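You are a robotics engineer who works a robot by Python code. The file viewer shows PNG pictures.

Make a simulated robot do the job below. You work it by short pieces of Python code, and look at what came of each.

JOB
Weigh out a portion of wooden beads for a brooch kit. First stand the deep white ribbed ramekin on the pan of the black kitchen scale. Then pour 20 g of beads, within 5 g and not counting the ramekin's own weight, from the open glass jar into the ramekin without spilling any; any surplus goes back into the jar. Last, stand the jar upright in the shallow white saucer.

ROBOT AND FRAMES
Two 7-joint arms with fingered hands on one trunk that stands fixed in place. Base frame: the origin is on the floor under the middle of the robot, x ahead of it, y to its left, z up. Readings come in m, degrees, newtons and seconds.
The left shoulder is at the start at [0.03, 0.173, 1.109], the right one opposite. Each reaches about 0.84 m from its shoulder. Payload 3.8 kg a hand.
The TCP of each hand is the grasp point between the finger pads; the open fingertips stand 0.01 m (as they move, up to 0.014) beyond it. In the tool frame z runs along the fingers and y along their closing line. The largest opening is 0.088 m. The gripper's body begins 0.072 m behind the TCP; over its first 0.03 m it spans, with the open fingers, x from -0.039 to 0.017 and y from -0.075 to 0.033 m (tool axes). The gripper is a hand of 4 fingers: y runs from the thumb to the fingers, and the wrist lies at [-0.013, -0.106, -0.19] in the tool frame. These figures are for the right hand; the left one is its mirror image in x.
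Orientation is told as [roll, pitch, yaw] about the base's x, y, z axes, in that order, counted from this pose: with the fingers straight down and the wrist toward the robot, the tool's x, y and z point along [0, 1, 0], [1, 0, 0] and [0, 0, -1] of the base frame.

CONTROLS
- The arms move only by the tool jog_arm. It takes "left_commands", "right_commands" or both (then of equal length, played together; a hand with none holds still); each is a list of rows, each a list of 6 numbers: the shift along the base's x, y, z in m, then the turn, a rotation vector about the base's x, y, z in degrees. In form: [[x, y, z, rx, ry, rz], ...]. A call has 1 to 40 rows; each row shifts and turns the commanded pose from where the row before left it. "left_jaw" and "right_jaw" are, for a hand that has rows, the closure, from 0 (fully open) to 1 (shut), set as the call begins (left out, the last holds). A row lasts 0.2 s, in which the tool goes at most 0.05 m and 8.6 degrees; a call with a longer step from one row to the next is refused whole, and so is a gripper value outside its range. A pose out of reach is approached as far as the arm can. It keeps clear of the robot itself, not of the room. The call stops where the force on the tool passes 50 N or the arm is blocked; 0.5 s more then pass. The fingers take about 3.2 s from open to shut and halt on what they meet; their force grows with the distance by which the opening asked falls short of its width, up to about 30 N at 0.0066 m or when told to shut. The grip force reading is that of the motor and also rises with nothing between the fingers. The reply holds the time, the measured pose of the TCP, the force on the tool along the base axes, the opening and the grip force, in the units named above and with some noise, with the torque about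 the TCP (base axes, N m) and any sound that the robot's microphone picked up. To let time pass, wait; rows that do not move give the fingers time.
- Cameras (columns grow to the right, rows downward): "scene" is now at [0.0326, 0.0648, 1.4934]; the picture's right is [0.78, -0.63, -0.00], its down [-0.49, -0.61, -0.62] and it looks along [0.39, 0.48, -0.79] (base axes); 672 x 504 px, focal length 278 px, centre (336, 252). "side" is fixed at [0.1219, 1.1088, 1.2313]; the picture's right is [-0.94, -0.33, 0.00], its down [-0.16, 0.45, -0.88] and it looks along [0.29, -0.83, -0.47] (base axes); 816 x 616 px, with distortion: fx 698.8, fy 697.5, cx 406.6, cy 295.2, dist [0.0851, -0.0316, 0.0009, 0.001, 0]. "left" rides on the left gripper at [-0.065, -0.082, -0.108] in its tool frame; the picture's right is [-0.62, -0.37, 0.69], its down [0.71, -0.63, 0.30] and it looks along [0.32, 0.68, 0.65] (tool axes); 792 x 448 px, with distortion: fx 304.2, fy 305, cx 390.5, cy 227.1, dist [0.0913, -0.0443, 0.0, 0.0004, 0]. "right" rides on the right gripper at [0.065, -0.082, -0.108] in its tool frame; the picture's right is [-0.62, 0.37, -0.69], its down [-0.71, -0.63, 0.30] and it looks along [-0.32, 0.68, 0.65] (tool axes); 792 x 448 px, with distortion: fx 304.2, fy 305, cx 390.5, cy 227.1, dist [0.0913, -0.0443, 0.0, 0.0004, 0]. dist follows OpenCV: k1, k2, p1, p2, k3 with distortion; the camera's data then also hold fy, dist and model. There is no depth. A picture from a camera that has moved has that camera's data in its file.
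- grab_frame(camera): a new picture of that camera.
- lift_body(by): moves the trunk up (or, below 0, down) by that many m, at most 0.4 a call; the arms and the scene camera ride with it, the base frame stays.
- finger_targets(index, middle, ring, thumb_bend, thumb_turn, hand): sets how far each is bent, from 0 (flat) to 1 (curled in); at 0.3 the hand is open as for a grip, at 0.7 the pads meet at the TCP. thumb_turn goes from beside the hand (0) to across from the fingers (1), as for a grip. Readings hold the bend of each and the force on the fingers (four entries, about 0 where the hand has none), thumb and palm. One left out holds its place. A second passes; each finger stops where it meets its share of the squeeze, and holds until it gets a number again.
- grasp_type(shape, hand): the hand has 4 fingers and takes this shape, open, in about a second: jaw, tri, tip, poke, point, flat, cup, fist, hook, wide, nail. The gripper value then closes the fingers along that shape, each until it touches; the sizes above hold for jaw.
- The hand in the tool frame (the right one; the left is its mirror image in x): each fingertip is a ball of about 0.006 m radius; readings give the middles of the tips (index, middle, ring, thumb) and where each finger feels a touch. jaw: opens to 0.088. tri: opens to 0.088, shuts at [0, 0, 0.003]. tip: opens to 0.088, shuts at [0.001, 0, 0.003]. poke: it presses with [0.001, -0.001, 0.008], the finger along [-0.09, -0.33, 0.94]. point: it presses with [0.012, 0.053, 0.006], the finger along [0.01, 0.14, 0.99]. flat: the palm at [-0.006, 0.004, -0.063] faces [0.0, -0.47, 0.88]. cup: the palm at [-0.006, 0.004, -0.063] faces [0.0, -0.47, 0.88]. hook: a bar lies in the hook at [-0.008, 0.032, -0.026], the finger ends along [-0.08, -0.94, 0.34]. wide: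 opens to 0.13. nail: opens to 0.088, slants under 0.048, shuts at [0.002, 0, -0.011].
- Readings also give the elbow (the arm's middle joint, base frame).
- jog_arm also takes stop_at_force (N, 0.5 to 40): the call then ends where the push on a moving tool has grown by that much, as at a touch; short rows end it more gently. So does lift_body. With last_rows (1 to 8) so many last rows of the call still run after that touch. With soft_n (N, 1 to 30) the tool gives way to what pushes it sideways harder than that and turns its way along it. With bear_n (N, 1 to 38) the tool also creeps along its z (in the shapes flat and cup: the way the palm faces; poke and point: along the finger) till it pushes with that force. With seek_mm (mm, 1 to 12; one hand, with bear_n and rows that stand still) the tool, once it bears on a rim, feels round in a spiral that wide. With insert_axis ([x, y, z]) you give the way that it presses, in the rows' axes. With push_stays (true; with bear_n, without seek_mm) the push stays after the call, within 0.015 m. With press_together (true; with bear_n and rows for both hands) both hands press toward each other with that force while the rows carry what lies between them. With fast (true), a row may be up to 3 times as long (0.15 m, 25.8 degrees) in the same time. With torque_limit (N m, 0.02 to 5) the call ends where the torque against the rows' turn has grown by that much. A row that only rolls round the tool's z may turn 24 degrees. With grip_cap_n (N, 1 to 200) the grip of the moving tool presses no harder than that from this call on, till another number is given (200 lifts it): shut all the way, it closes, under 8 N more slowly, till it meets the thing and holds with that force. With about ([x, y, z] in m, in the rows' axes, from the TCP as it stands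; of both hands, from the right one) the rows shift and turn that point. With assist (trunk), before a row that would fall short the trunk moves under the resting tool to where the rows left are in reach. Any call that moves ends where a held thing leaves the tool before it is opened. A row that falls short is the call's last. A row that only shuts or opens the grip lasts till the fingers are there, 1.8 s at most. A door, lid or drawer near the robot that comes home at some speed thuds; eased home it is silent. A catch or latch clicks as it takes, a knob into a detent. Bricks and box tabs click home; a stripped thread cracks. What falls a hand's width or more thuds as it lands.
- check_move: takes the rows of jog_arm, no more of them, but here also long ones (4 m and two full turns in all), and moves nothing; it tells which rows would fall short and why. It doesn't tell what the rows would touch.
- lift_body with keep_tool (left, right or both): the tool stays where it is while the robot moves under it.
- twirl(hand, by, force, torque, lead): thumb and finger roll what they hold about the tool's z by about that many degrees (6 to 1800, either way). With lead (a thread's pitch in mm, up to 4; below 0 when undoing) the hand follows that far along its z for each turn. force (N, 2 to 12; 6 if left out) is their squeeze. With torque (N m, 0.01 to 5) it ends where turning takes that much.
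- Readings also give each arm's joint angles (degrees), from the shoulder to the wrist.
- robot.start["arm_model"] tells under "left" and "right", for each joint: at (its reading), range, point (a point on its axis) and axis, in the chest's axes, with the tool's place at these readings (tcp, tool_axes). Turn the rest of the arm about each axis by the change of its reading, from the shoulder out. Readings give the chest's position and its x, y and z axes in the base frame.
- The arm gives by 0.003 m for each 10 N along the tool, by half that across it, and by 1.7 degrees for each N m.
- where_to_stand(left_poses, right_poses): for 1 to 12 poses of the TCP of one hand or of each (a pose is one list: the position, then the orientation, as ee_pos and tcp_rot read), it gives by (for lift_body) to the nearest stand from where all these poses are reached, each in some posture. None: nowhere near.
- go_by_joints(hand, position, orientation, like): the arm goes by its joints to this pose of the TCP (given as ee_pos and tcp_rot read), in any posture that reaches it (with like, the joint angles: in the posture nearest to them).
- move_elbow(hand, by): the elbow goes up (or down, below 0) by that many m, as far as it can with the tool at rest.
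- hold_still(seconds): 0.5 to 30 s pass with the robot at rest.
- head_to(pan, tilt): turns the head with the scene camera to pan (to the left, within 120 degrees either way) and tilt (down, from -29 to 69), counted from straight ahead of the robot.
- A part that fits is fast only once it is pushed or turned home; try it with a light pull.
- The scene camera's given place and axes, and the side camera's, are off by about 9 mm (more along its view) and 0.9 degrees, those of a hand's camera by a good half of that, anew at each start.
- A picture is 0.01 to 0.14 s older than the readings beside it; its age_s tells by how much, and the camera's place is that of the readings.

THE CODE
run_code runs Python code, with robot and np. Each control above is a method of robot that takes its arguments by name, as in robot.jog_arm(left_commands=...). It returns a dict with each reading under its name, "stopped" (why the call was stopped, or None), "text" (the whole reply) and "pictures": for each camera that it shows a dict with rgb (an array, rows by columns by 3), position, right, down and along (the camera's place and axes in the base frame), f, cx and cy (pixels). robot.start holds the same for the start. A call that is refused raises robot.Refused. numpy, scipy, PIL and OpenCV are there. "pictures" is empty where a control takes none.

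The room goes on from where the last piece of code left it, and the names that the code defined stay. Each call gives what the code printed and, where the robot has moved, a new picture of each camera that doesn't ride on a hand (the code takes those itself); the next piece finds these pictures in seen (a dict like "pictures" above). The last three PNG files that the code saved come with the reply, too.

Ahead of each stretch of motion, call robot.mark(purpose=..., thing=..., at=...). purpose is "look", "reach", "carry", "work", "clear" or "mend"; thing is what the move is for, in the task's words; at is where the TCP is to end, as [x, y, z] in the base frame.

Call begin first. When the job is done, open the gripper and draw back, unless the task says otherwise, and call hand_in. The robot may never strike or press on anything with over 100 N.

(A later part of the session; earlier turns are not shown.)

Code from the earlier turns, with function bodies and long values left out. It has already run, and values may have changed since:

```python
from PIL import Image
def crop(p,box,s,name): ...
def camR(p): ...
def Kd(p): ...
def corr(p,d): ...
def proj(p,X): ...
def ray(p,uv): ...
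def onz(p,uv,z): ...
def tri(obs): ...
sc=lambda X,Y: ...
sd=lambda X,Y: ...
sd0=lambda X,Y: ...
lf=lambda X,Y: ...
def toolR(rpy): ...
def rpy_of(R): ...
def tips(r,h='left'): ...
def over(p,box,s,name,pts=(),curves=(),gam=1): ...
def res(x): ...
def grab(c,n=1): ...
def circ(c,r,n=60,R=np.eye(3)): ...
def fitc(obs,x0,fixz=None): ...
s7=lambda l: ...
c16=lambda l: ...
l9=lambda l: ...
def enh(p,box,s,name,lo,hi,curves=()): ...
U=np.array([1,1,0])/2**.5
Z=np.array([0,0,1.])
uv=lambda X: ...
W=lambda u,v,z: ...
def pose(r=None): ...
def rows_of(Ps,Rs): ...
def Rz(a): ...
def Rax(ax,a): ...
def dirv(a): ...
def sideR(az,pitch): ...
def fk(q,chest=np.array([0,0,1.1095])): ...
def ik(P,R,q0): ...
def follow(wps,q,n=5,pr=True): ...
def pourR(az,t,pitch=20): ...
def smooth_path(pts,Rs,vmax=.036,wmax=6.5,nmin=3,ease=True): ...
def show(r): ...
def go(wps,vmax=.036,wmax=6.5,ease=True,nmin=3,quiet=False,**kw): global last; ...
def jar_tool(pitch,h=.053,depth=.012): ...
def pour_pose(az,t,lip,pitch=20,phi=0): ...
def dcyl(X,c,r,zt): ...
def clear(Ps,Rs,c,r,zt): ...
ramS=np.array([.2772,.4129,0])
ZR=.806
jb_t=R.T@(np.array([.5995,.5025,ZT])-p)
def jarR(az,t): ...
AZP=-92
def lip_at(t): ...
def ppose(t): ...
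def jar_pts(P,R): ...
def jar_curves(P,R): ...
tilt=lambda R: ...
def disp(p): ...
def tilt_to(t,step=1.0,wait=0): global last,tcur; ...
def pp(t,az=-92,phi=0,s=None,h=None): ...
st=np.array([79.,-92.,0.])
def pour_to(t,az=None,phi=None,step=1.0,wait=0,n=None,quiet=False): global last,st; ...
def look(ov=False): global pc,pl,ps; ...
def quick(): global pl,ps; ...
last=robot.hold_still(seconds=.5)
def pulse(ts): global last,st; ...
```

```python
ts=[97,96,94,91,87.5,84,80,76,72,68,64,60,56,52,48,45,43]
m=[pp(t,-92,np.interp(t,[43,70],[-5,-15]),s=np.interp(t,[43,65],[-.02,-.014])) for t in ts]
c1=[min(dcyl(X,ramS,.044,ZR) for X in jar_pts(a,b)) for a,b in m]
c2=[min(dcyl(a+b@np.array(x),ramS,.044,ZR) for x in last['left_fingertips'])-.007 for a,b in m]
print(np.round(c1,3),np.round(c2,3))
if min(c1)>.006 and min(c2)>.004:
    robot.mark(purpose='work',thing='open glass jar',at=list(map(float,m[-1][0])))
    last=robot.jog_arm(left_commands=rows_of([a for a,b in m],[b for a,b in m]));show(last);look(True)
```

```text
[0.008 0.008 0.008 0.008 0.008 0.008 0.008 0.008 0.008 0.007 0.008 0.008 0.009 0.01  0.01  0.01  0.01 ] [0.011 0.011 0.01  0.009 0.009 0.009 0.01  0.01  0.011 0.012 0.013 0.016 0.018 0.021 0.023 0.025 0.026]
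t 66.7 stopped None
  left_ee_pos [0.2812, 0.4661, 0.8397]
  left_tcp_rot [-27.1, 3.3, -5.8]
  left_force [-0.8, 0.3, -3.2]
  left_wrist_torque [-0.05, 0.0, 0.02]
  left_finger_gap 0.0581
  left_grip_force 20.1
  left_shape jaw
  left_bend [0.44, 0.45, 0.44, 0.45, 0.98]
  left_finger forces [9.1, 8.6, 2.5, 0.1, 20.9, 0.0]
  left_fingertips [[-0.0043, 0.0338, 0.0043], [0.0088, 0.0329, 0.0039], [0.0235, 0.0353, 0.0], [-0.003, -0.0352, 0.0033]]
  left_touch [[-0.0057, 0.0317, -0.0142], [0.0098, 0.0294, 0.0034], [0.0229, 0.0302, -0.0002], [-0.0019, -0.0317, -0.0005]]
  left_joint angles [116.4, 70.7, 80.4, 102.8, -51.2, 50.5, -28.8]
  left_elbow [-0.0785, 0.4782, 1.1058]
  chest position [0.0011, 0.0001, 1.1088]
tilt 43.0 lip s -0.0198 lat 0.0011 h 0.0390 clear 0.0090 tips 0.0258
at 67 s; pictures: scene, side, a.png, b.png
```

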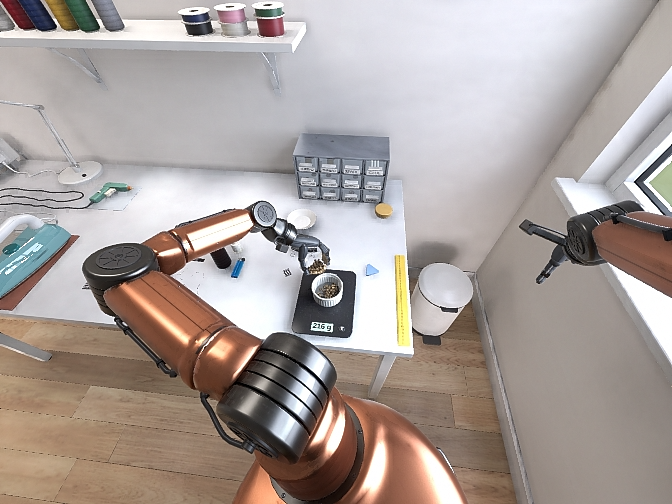

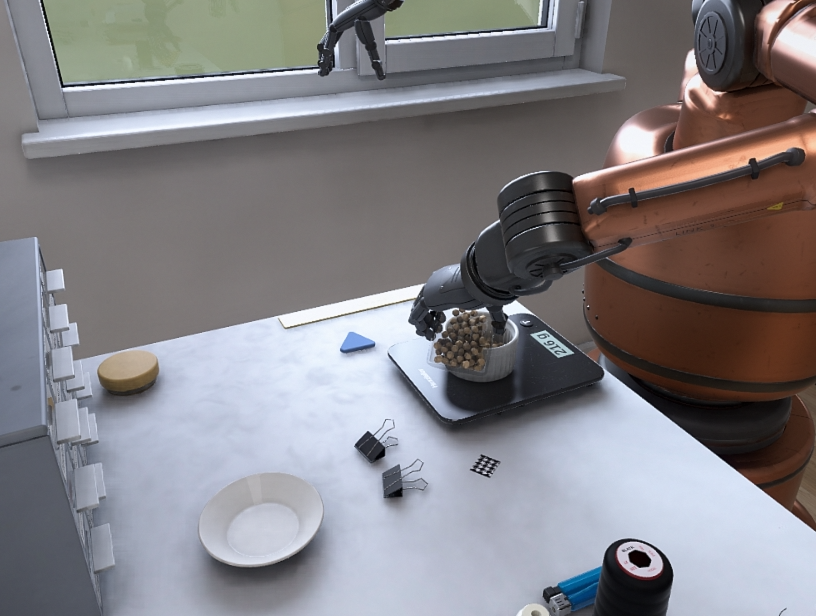

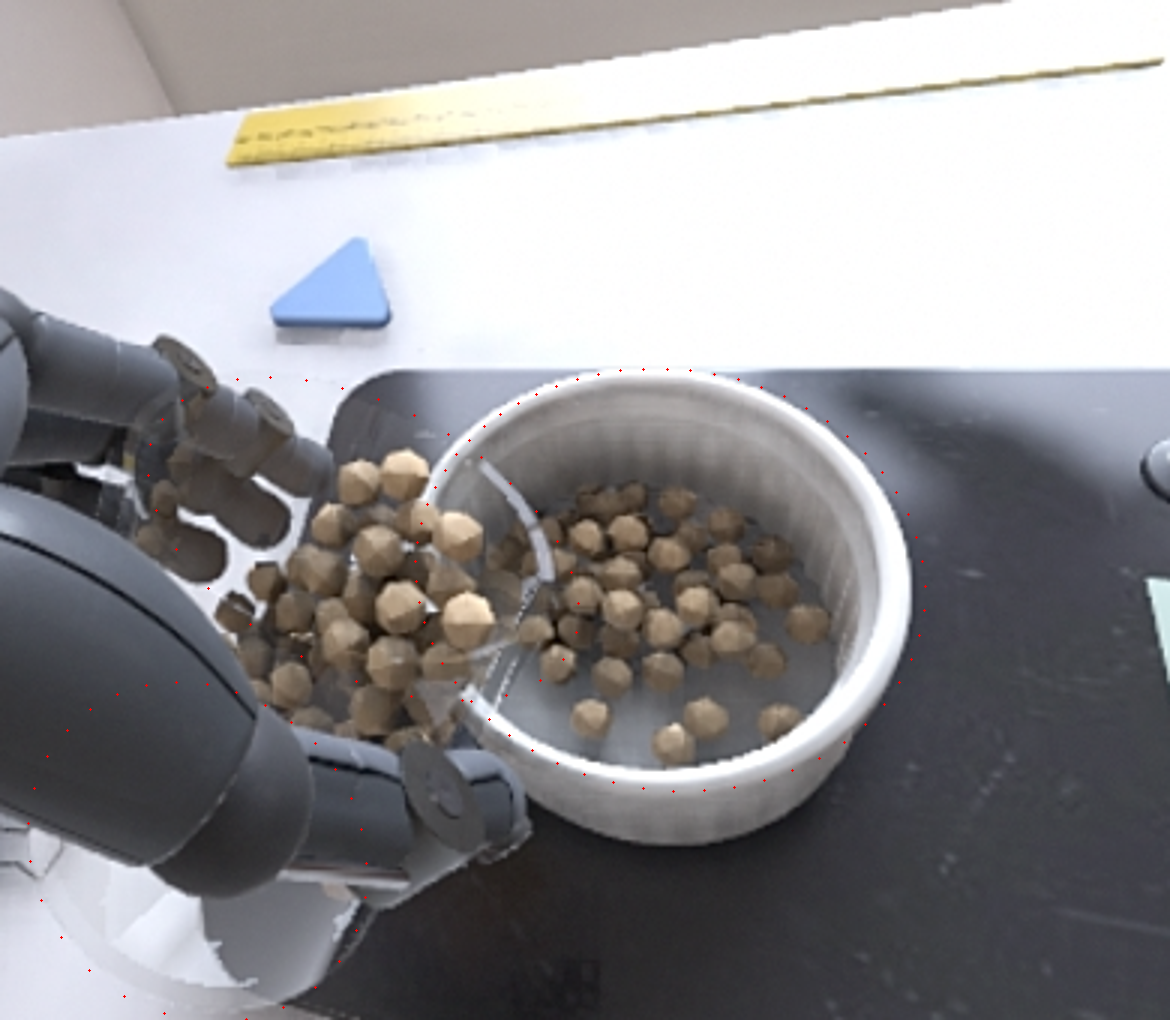

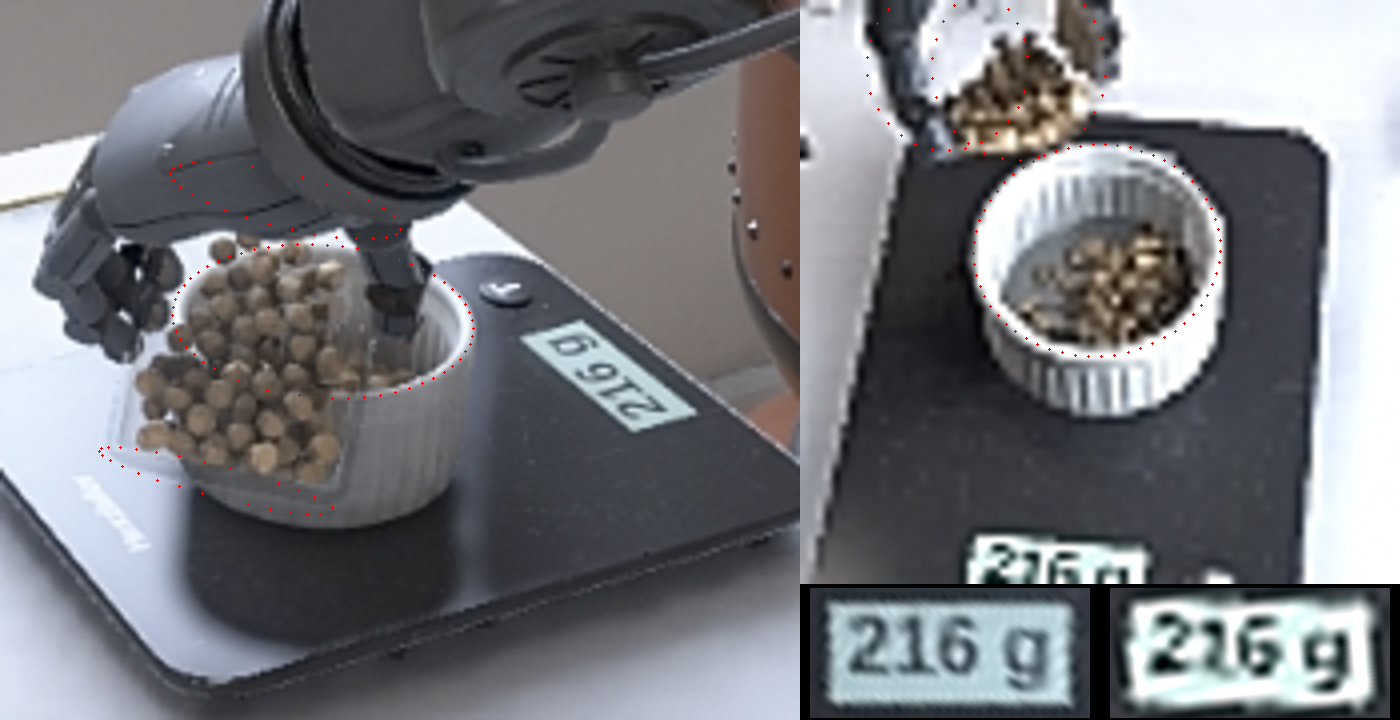

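```python
p,R=pose()
sauc=np.array([.3972,.721,0]);AZS=-8
Rf=jarR(AZS,0)
pfin=sauc+Z*.748-Rf@jb_t
hover=pfin+Z*.028
wps=[(p-dirv(AZP)*.022+Z*.02,jarR(-86,31)),(W(.68,.19,.875),jarR(-42,8)),(hover+Z*.02-U*.015,jarR(AZS-4,0)),(hover,Rf)]
Ps,Rs=smooth_path([p]+[w[0] for w in wps],[R]+[w[1] for w in wps],vmax=.026,wmax=5.5)
print(len(Ps),np.round([tilt(r) for r in Rs]))
c0=clear(Ps,Rs,W(.558,.436,0),.03,.82);print(np.array(c0))
c1=[min(dcyl(X,ramS,.044,ZR) for X in jar_pts(a,b)) for a,b in zip(Ps,Rs)];print(np.round(c1,3))
print(np.round([jar_pts(a,b)[:,2].min() for a,b in zip(Ps,Rs)],3))
rows=rows_of(Ps,Rs)
ck=robot.check_move(left_commands=rows);print(ck['text'])
if 'every row is in reach' in ck['text'] and min(c1)>.007 and min(c0)>.04:
    robot.mark(purpose='carry',thing='open glass jar',at=list(map(float,pfin)))
    last=robot.jog_arm(left_commands=rows);show(last)
    pl=grab('left',3);ps=grab('side',3);pc=grab('scene',3)
    cv=jar_curves(*pose())+[circ(sauc+Z*.7645,.0544),circ(sauc+Z*.748,.0313,20)]
    over(pl,(200,150,600,448),3,'a.png',curves=cv)
    over(ps,(170,370,390,590),5,'b.png',curves=cv)
```

```text
22 [43. 42. 39. 35. 31. 28. 25. 22. 19. 16. 14. 12. 10.  8.  7.  5.  4.  2.  1.  0.  0.  0.]
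[0.184 0.181 0.174 0.163 0.152 0.141 0.131 0.122 0.115 0.109 0.103 0.099 0.095 0.092 0.089 0.084 0.079 0.075 0.073 0.074 0.075 0.076]
[0.009 0.012 0.017 0.025 0.034 0.042 0.052 0.063 0.074 0.086 0.099 0.112 0.127 0.141 0.157 0.173 0.19  0.207 0.224 0.242 0.251 0.255]
[0.787 0.789 0.794 0.8   0.804 0.807 0.809 0.811 0.813 0.815 0.817 0.818 0.82  0.82  0.82  0.818 0.815 0.811 0.805 0.796 0.783 0.776]
every row is in reach
left fingertips at the last pose, as now bent (base frame): [[0.418, 0.753, 0.83], [0.413, 0.753, 0.818], [0.405, 0.756, 0.806], [0.407, 0.685, 0.83]]
t 71.8 stopped None
  left_ee_pos [0.407, 0.723, 0.8289]
  left_tcp_rot [-70.0, 0.3, 81.9]
  left_force [0.0, -0.4, -2.0]
  left_wrist_torque [0.04, -0.03, 0.02]
  left_finger_gap 0.0581
  left_grip_force 19.9
  left_shape jaw
  left_bend [0.44, 0.45, 0.44, 0.45, 0.98]
  left_finger forces [9.0, 8.4, 2.9, 0.0, 21.2, 0.0]
  left_fingertips [[-0.0043, 0.0338, 0.0043], [0.0088, 0.0329, 0.0039], [0.0235, 0.0353, 0.0], [-0.0012, -0.0354, 0.0028]]
  left_touch [[-0.0062, 0.0323, -0.0134], [0.0098, 0.0302, 0.0029], [0.0223, 0.0313, -0.0002], [-0.0017, -0.0328, -0.0008]]
  left_joint angles [103.8, 94.0, 86.4, 68.9, -27.7, 1.0, -4.1]
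  left_elbow [-0.0148, 0.4642, 0.9754]
  chest position [0.0013, 0.0, 1.1084]
at 72 s; pictures: scene, side, a.png, b.png
```

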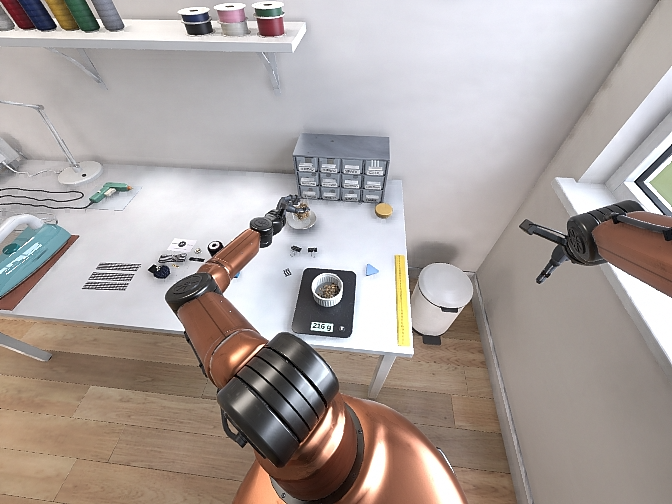

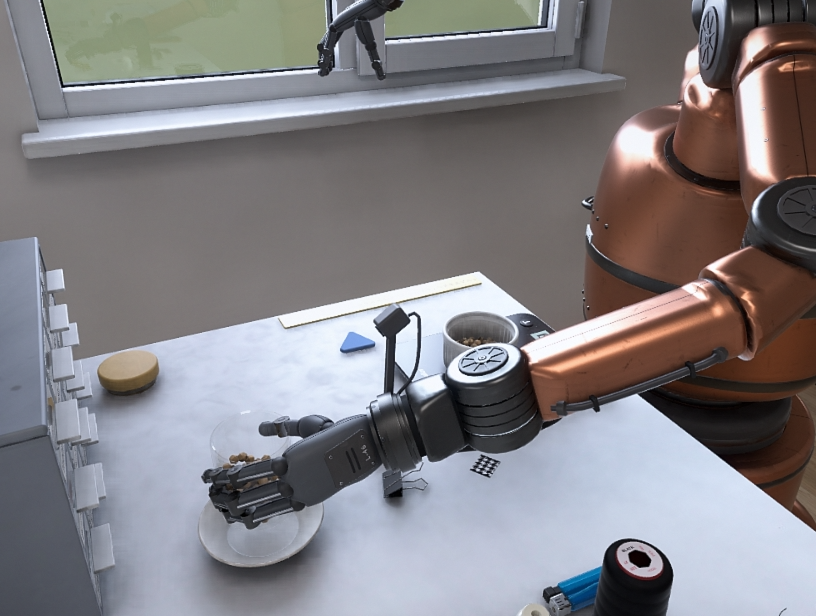

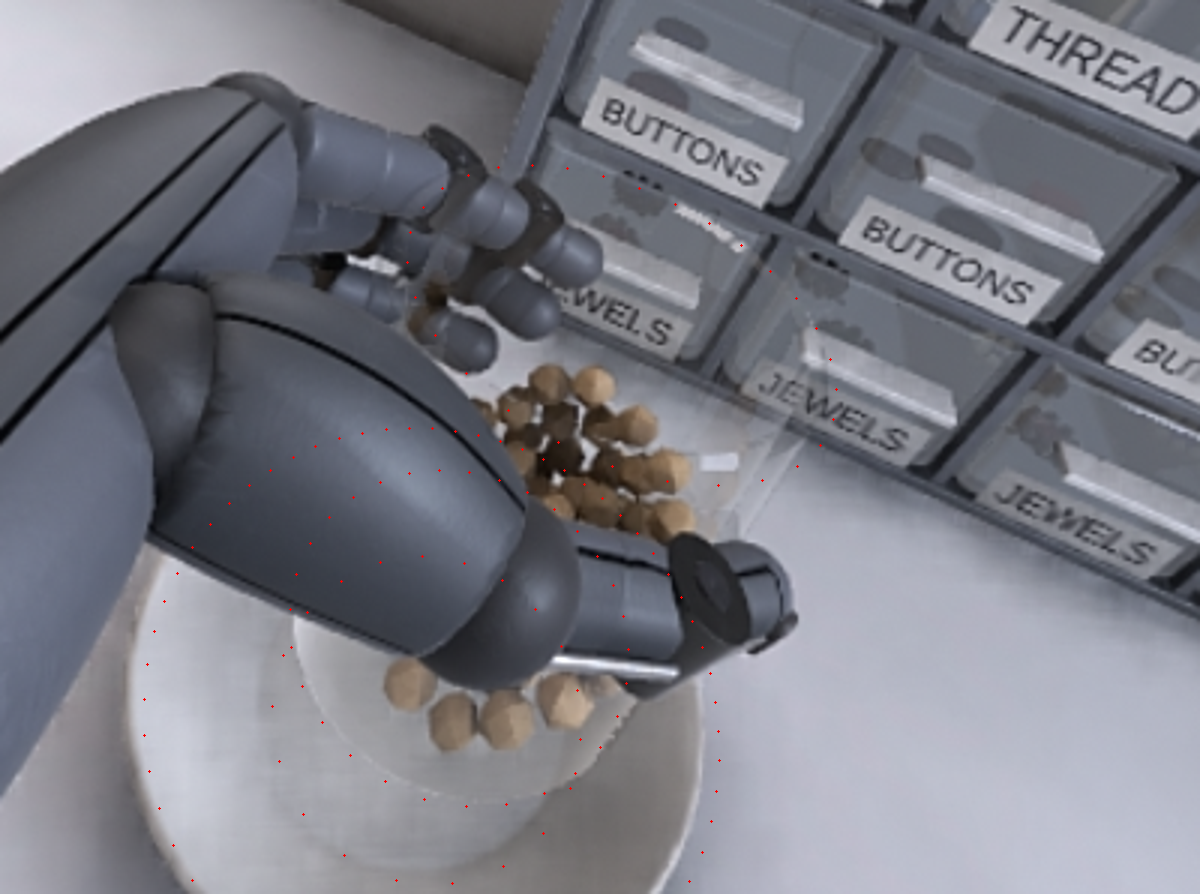

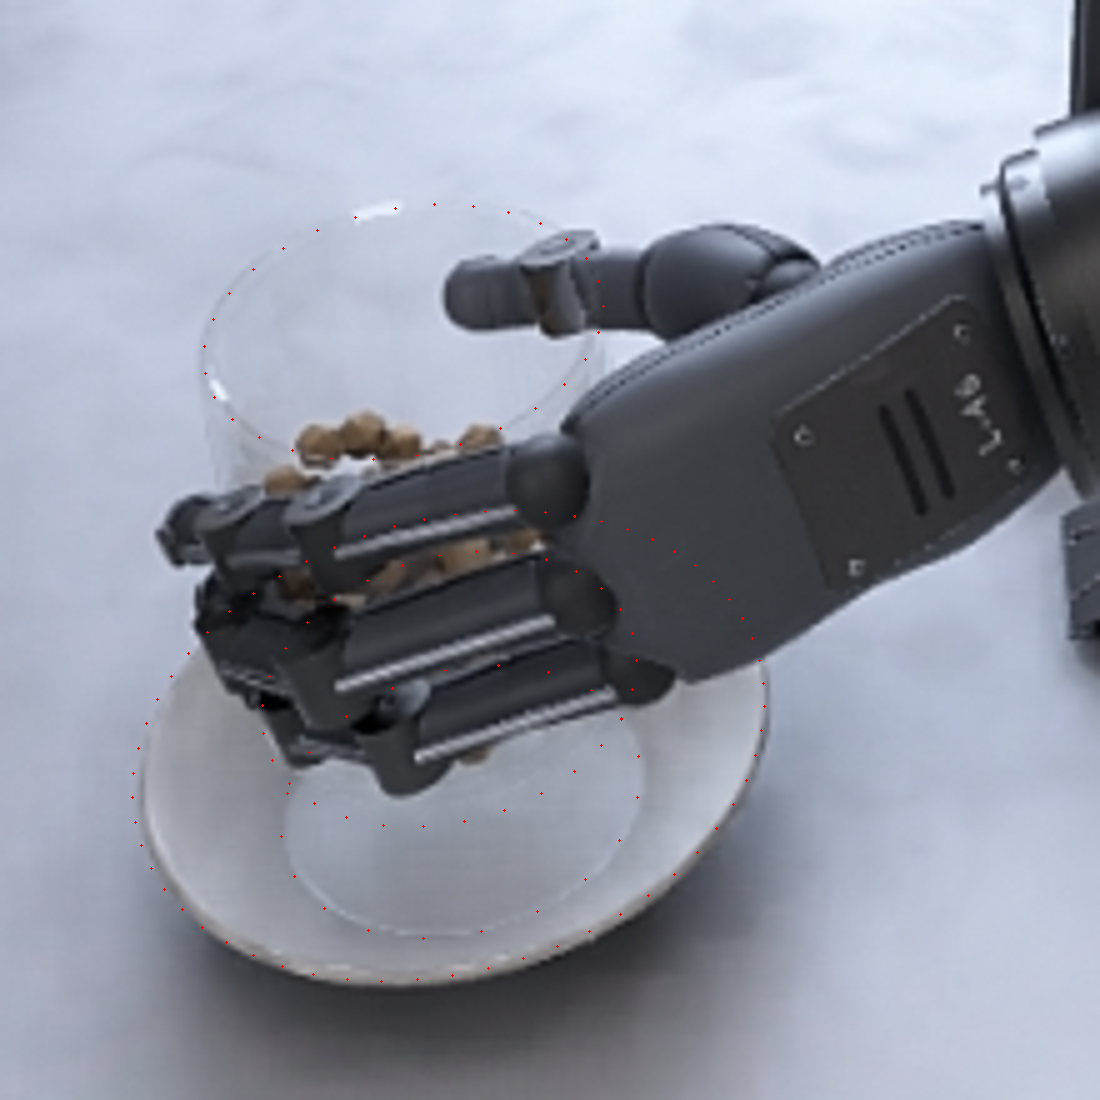

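```python
h3=lambda l:[(200+X/3,150+Y/3) for X,Y in l]
xs,e=fitc([(pl,h3([(160,558),(135,630),(127,710),(142,800),(180,885),(662,888),(692,820),(704,745),(700,690)]))],[.397,.721,.7645,.054],fixz=.7645);print('saucer',xs,e)
p,R=pose();bz=(p+R@jb_t)
xj,e=fitc([(pl,h3([(293,625),(305,680),(345,745),(415,788),(490,800),(560,785),(610,738),(630,705)]))],[.397,.721,.776,.032],fixz=bz[2]);print('jar',xj,e,bz)
d=np.clip(np.r_[(xs[:2]-xj[:2])*.7,0],-.003,.003);print(d)
pf=p+d;pf[2]=pfin[2]
robot.mark(purpose='carry',thing='open glass jar',at=list(map(float,pf)))
rows=[list(map(float,d/4))[:2]+[-.0045,0,0,0]]*4+[[0,0,-.002,0,0,0]]*9
last=robot.jog_arm(left_commands=rows,stop_at_force=3.0);show(last)
pl=grab('left',2);ps=grab('side',2)
cv=jar_curves(*pose());print(pose()[0]+pose()[1]@jb_t)
over(pl,(200,150,600,448),3,'a.png',curves=cv)
over(ps,(170,370,390,590),5,'b.png',curves=cv)
```

```text
saucer [0.3951 0.724  0.7645 0.0546] 0.0002285689009714838
jar [0.3977 0.7237 0.7766 0.0332] 0.00023242532646537405 [0.3958 0.7223 0.7766]
[-0.0018  0.0002  0.    ]
t 74.7 stopped stopped in row 10 (left hand): the force on the tool changed by as much as was asked; the commanded pose now lies on the row's line, as far along as the tool got
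  left_ee_pos [0.4073, 0.722, 0.8025]
  left_tcp_rot [-69.9, 0.2, 81.9]
  left_force [-0.8, 0.4, -1.1]
  left_wrist_torque [0.03, 0.0, 0.01]
  left_finger_gap 0.0559
  left_grip_force 19.9
  left_shape jaw
  left_bend [0.44, 0.45, 0.44, 0.47, 0.98]
  left_finger forces [9.8, 9.3, 2.6, 0.0, 22.5, 0.0]
  left_fingertips [[-0.0043, 0.0338, 0.0043], [0.0105, 0.0329, 0.0038], [0.0235, 0.0353, 0.0], [-0.0031, -0.0336, 0.0027]]
  left_touch [[-0.0064, 0.0316, -0.0133], [0.0108, 0.0292, 0.0033], [0.0226, 0.0313, 0.0001], [-0.0021, -0.0316, -0.0007]]
  left_joint angles [102.3, 99.1, 90.1, 64.7, -30.3, 3.9, -7.7]
  left_elbow [-0.003, 0.453, 0.9516]
  chest position [0.0011, -0.0002, 1.1084]
[0.396  0.7214 0.7502]
at 75 s; pictures: scene, side, a.png, b.png
```

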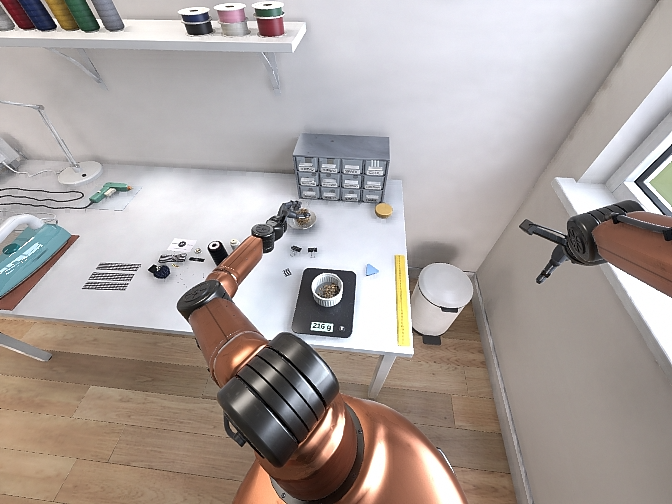

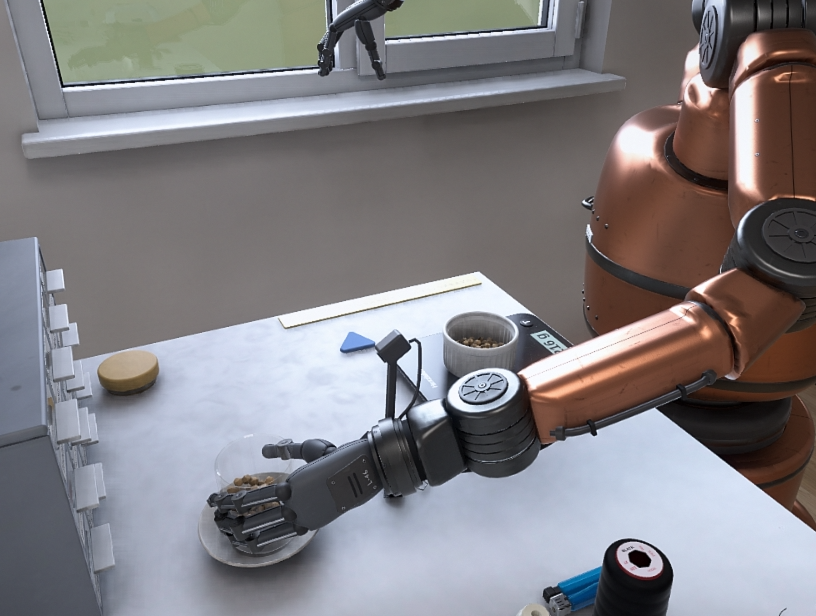

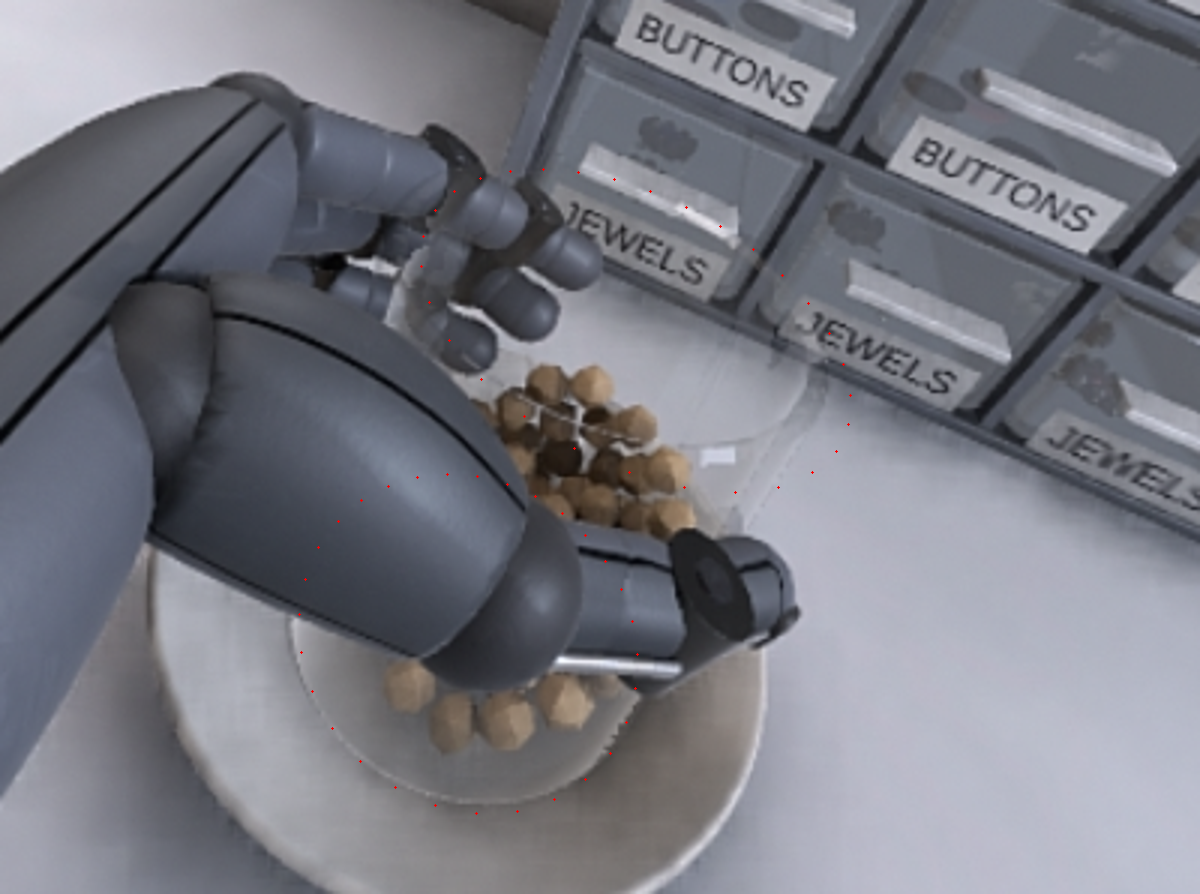

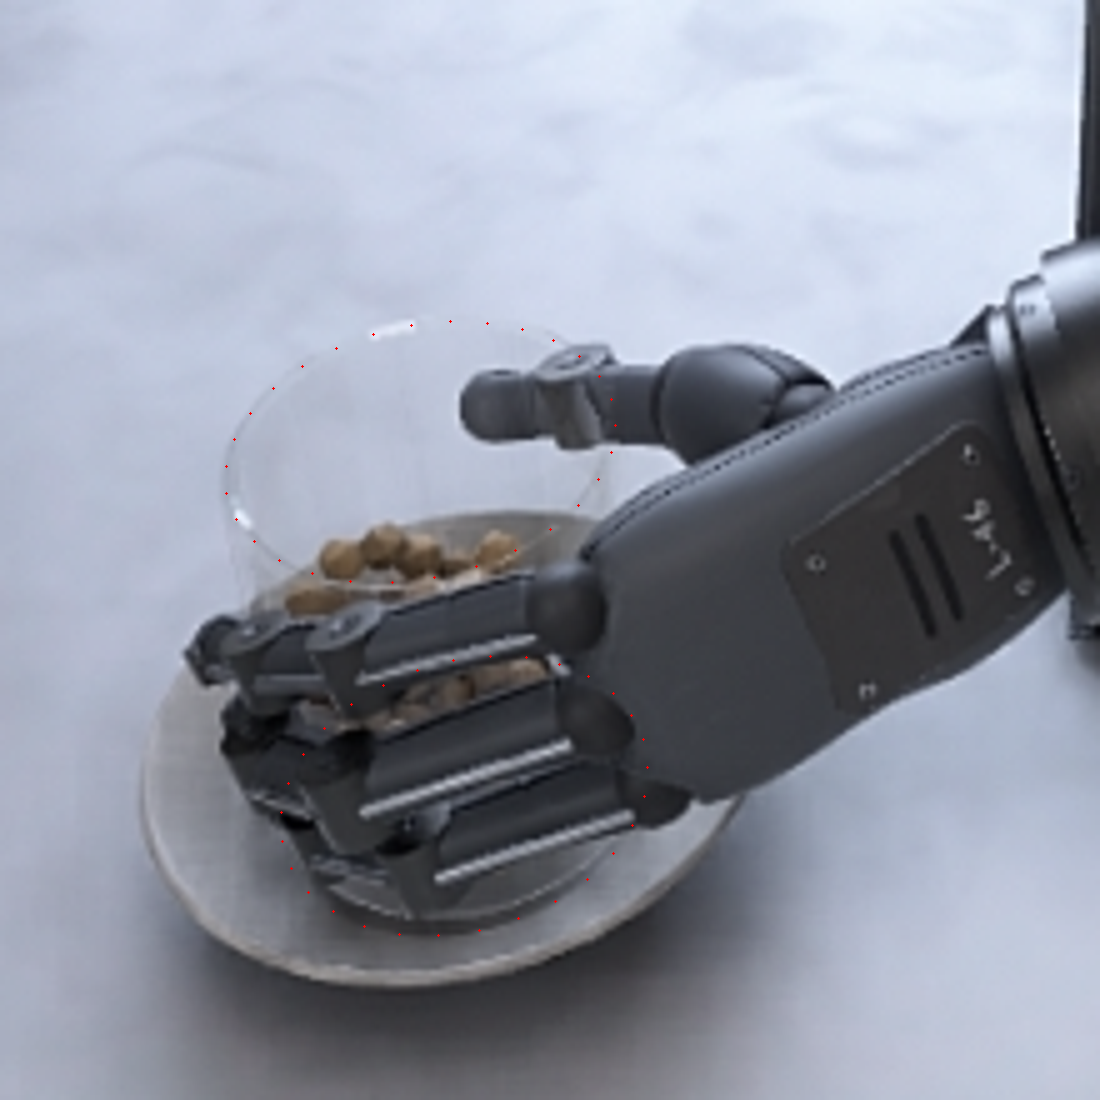

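```python
p,R=pose()
pend=p-dirv(AZS)*.075+Z*.125
robot.mark(purpose='clear',thing='open glass jar',at=list(map(float,pend)))
last=robot.jog_arm(left_commands=[[0]*6],left_jaw=0);show(last)
pl=grab('left',1);ps=grab('side',1)
over(pl,(200,150,600,448),3,'a.png')
over(ps,(170,370,390,590),5,'b.png')
```

```text
t 76.5 stopped None
  left_ee_pos [0.4076, 0.7204, 0.8019]
  left_tcp_rot [-69.9, 0.3, 81.9]
  left_force [0.6, -0.7, 0.2]
  left_mean force [-0.12, -0.1, -0.04]
  left_wrist_torque [-0.02, -0.01, -0.02]
  left_finger_gap 0.0815
  left_grip_force 0.1
  left_shape jaw
  left_bend [0.3, 0.3, 0.3, 0.36, 0.97]
  left_finger forces [0.0, 0.0, 0.0, 0.0, 0.1, 0.1]
  left_fingertips [[-0.0053, 0.049, 0.0019], [0.0091, 0.0504, 0.0031], [0.0246, 0.0503, 0.0004], [-0.0005, -0.0492, 0.0004]]
  left_joint angles [102.4, 99.2, 90.1, 64.8, -30.3, 3.9, -7.8]
  left_elbow [-0.0047, 0.4548, 0.9497]
  chest position [0.001, -0.0003, 1.1084]
at 78 s; pictures: scene, side, a.png, b.png
```

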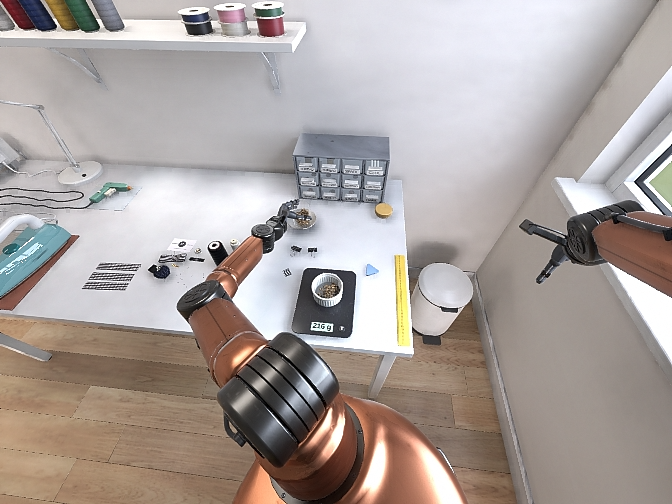

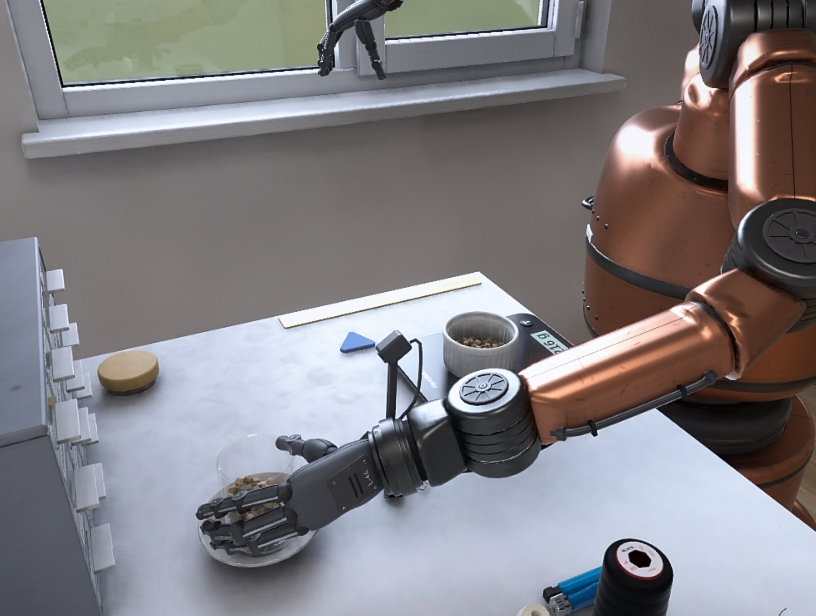

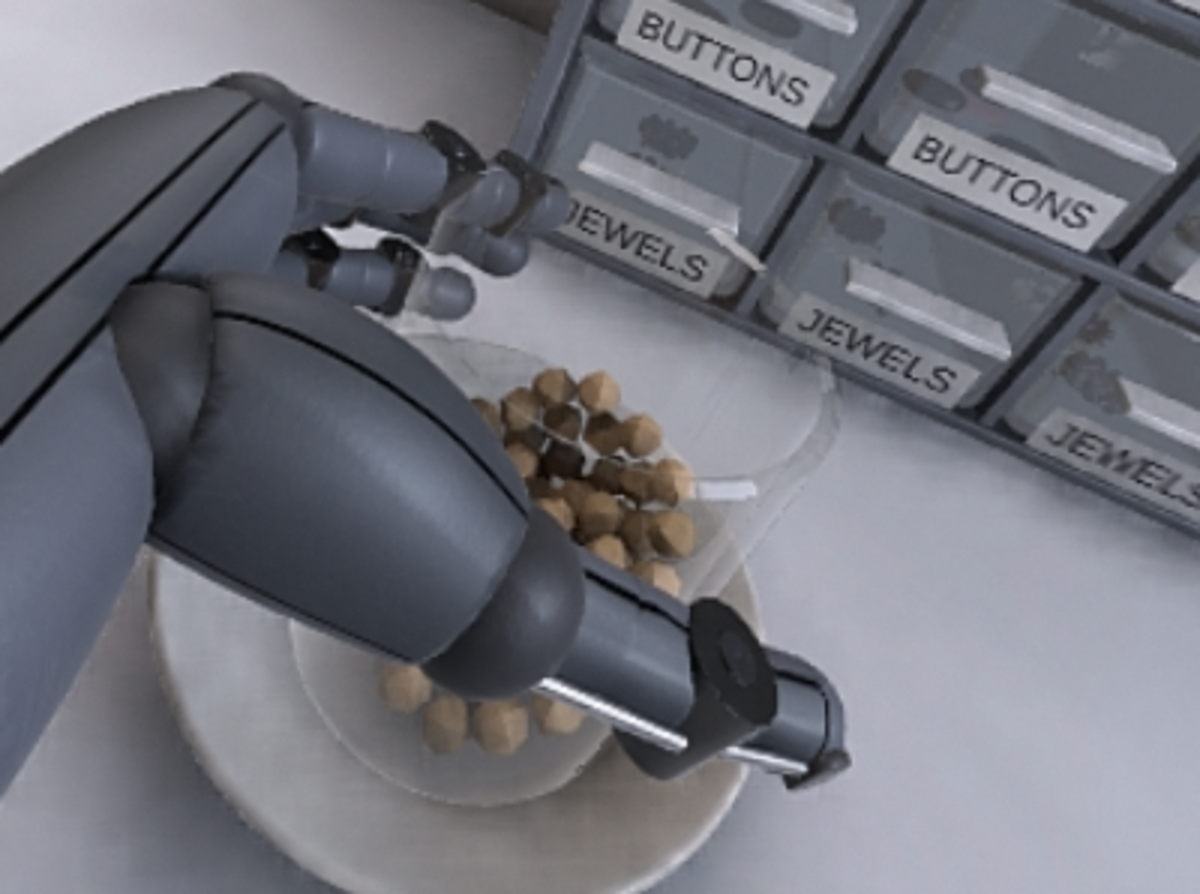

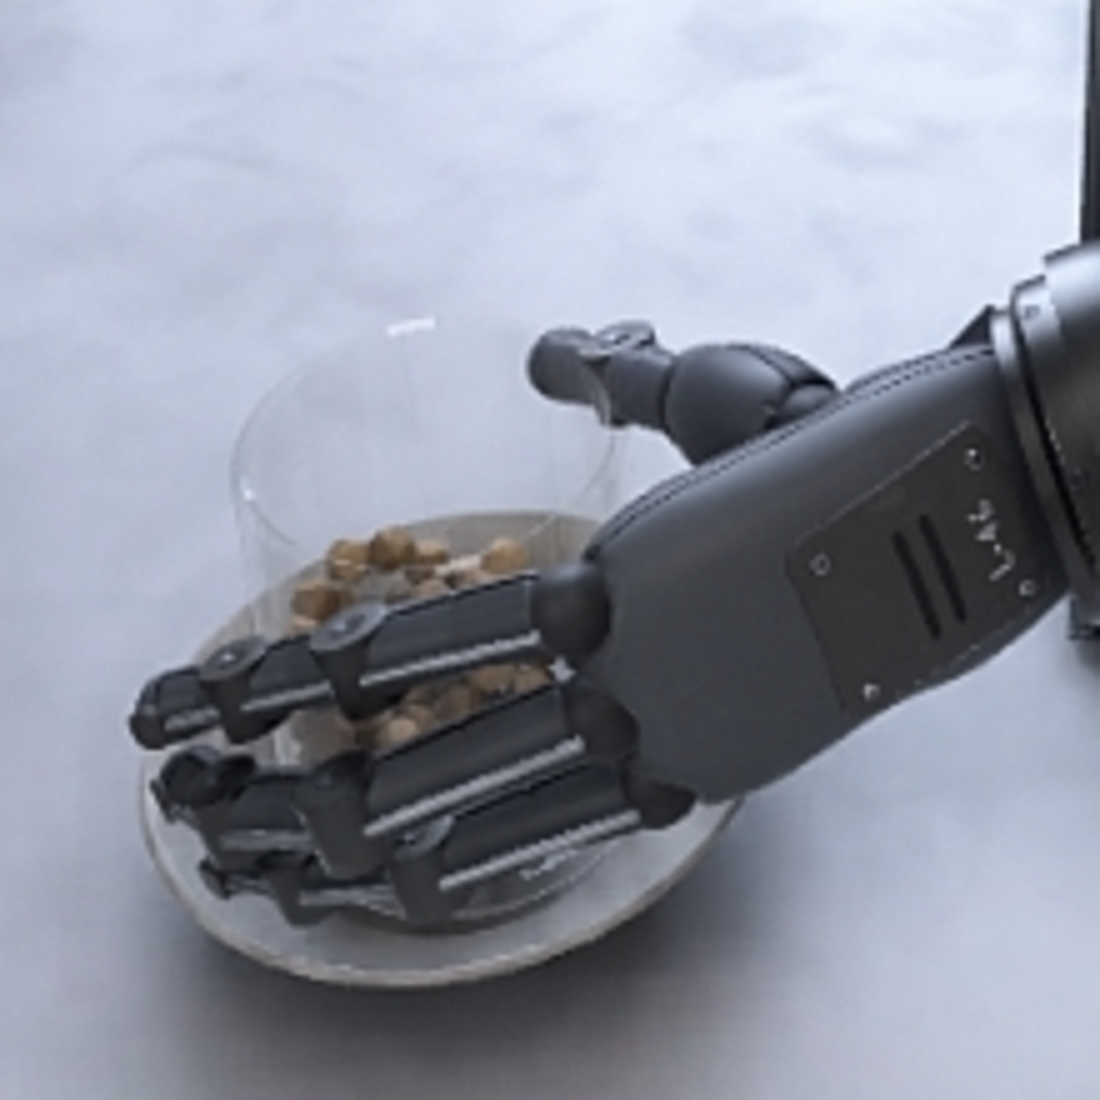

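```python
p,R=pose()
pend=p-dirv(AZS)*.09+Z*.15-U*.02
robot.mark(purpose='clear',thing='open glass jar',at=list(map(float,pend)))
go([(p-dirv(AZS)*.045+Z*.035,R),(pend,R)],vmax=.026)
pl=grab('left',2);ps=grab('side',4);pc=grab('scene',3)
over(pl,(0,0,792,448),1.6,'a.png')
im=Image.new('RGB',(1680,880));im.paste(over(ps,(170,370,390,590),4,None,gam=1.3),(0,0));im.paste(over(ps,(380,240,620,450),3.3,None),(880,0));im.paste(disp(ps),(900,720));im.paste(disp(pc),(1200,720));im.save('b.png')
over(pc,(200,160,440,380),5,'c.png')
```

```text
t 81.1 stopped None
  left_ee_pos [0.3019, 0.7193, 0.9531]
  left_tcp_rot [-69.9, 0.3, 81.9]
  left_force [0.4, 0.0, -0.4]
  left_wrist_torque [0.03, 0.0, 0.07]
  left_finger_gap 0.0815
  left_grip_force 0.0
  left_shape jaw
  left_bend [0.3, 0.3, 0.3, 0.36, 0.97]
  left_finger forces [0.1, 0.0, 0.0, 0.1, 0.1, 0.1]
  left_fingertips [[-0.0053, 0.049, 0.0019], [0.0091, 0.0504, 0.0031], [0.0246, 0.0503, 0.0004], [-0.0005, -0.0492, 0.0004]]
  left_joint angles [124.8, 75.1, 85.4, 91.5, -18.9, 0.9, 4.3]
  left_elbow [-0.1174, 0.4603, 1.0905]
  chest position [0.0009, -0.0003, 1.1084]
at 87 s; pictures: scene, side, a.png, b.png, c.png
```

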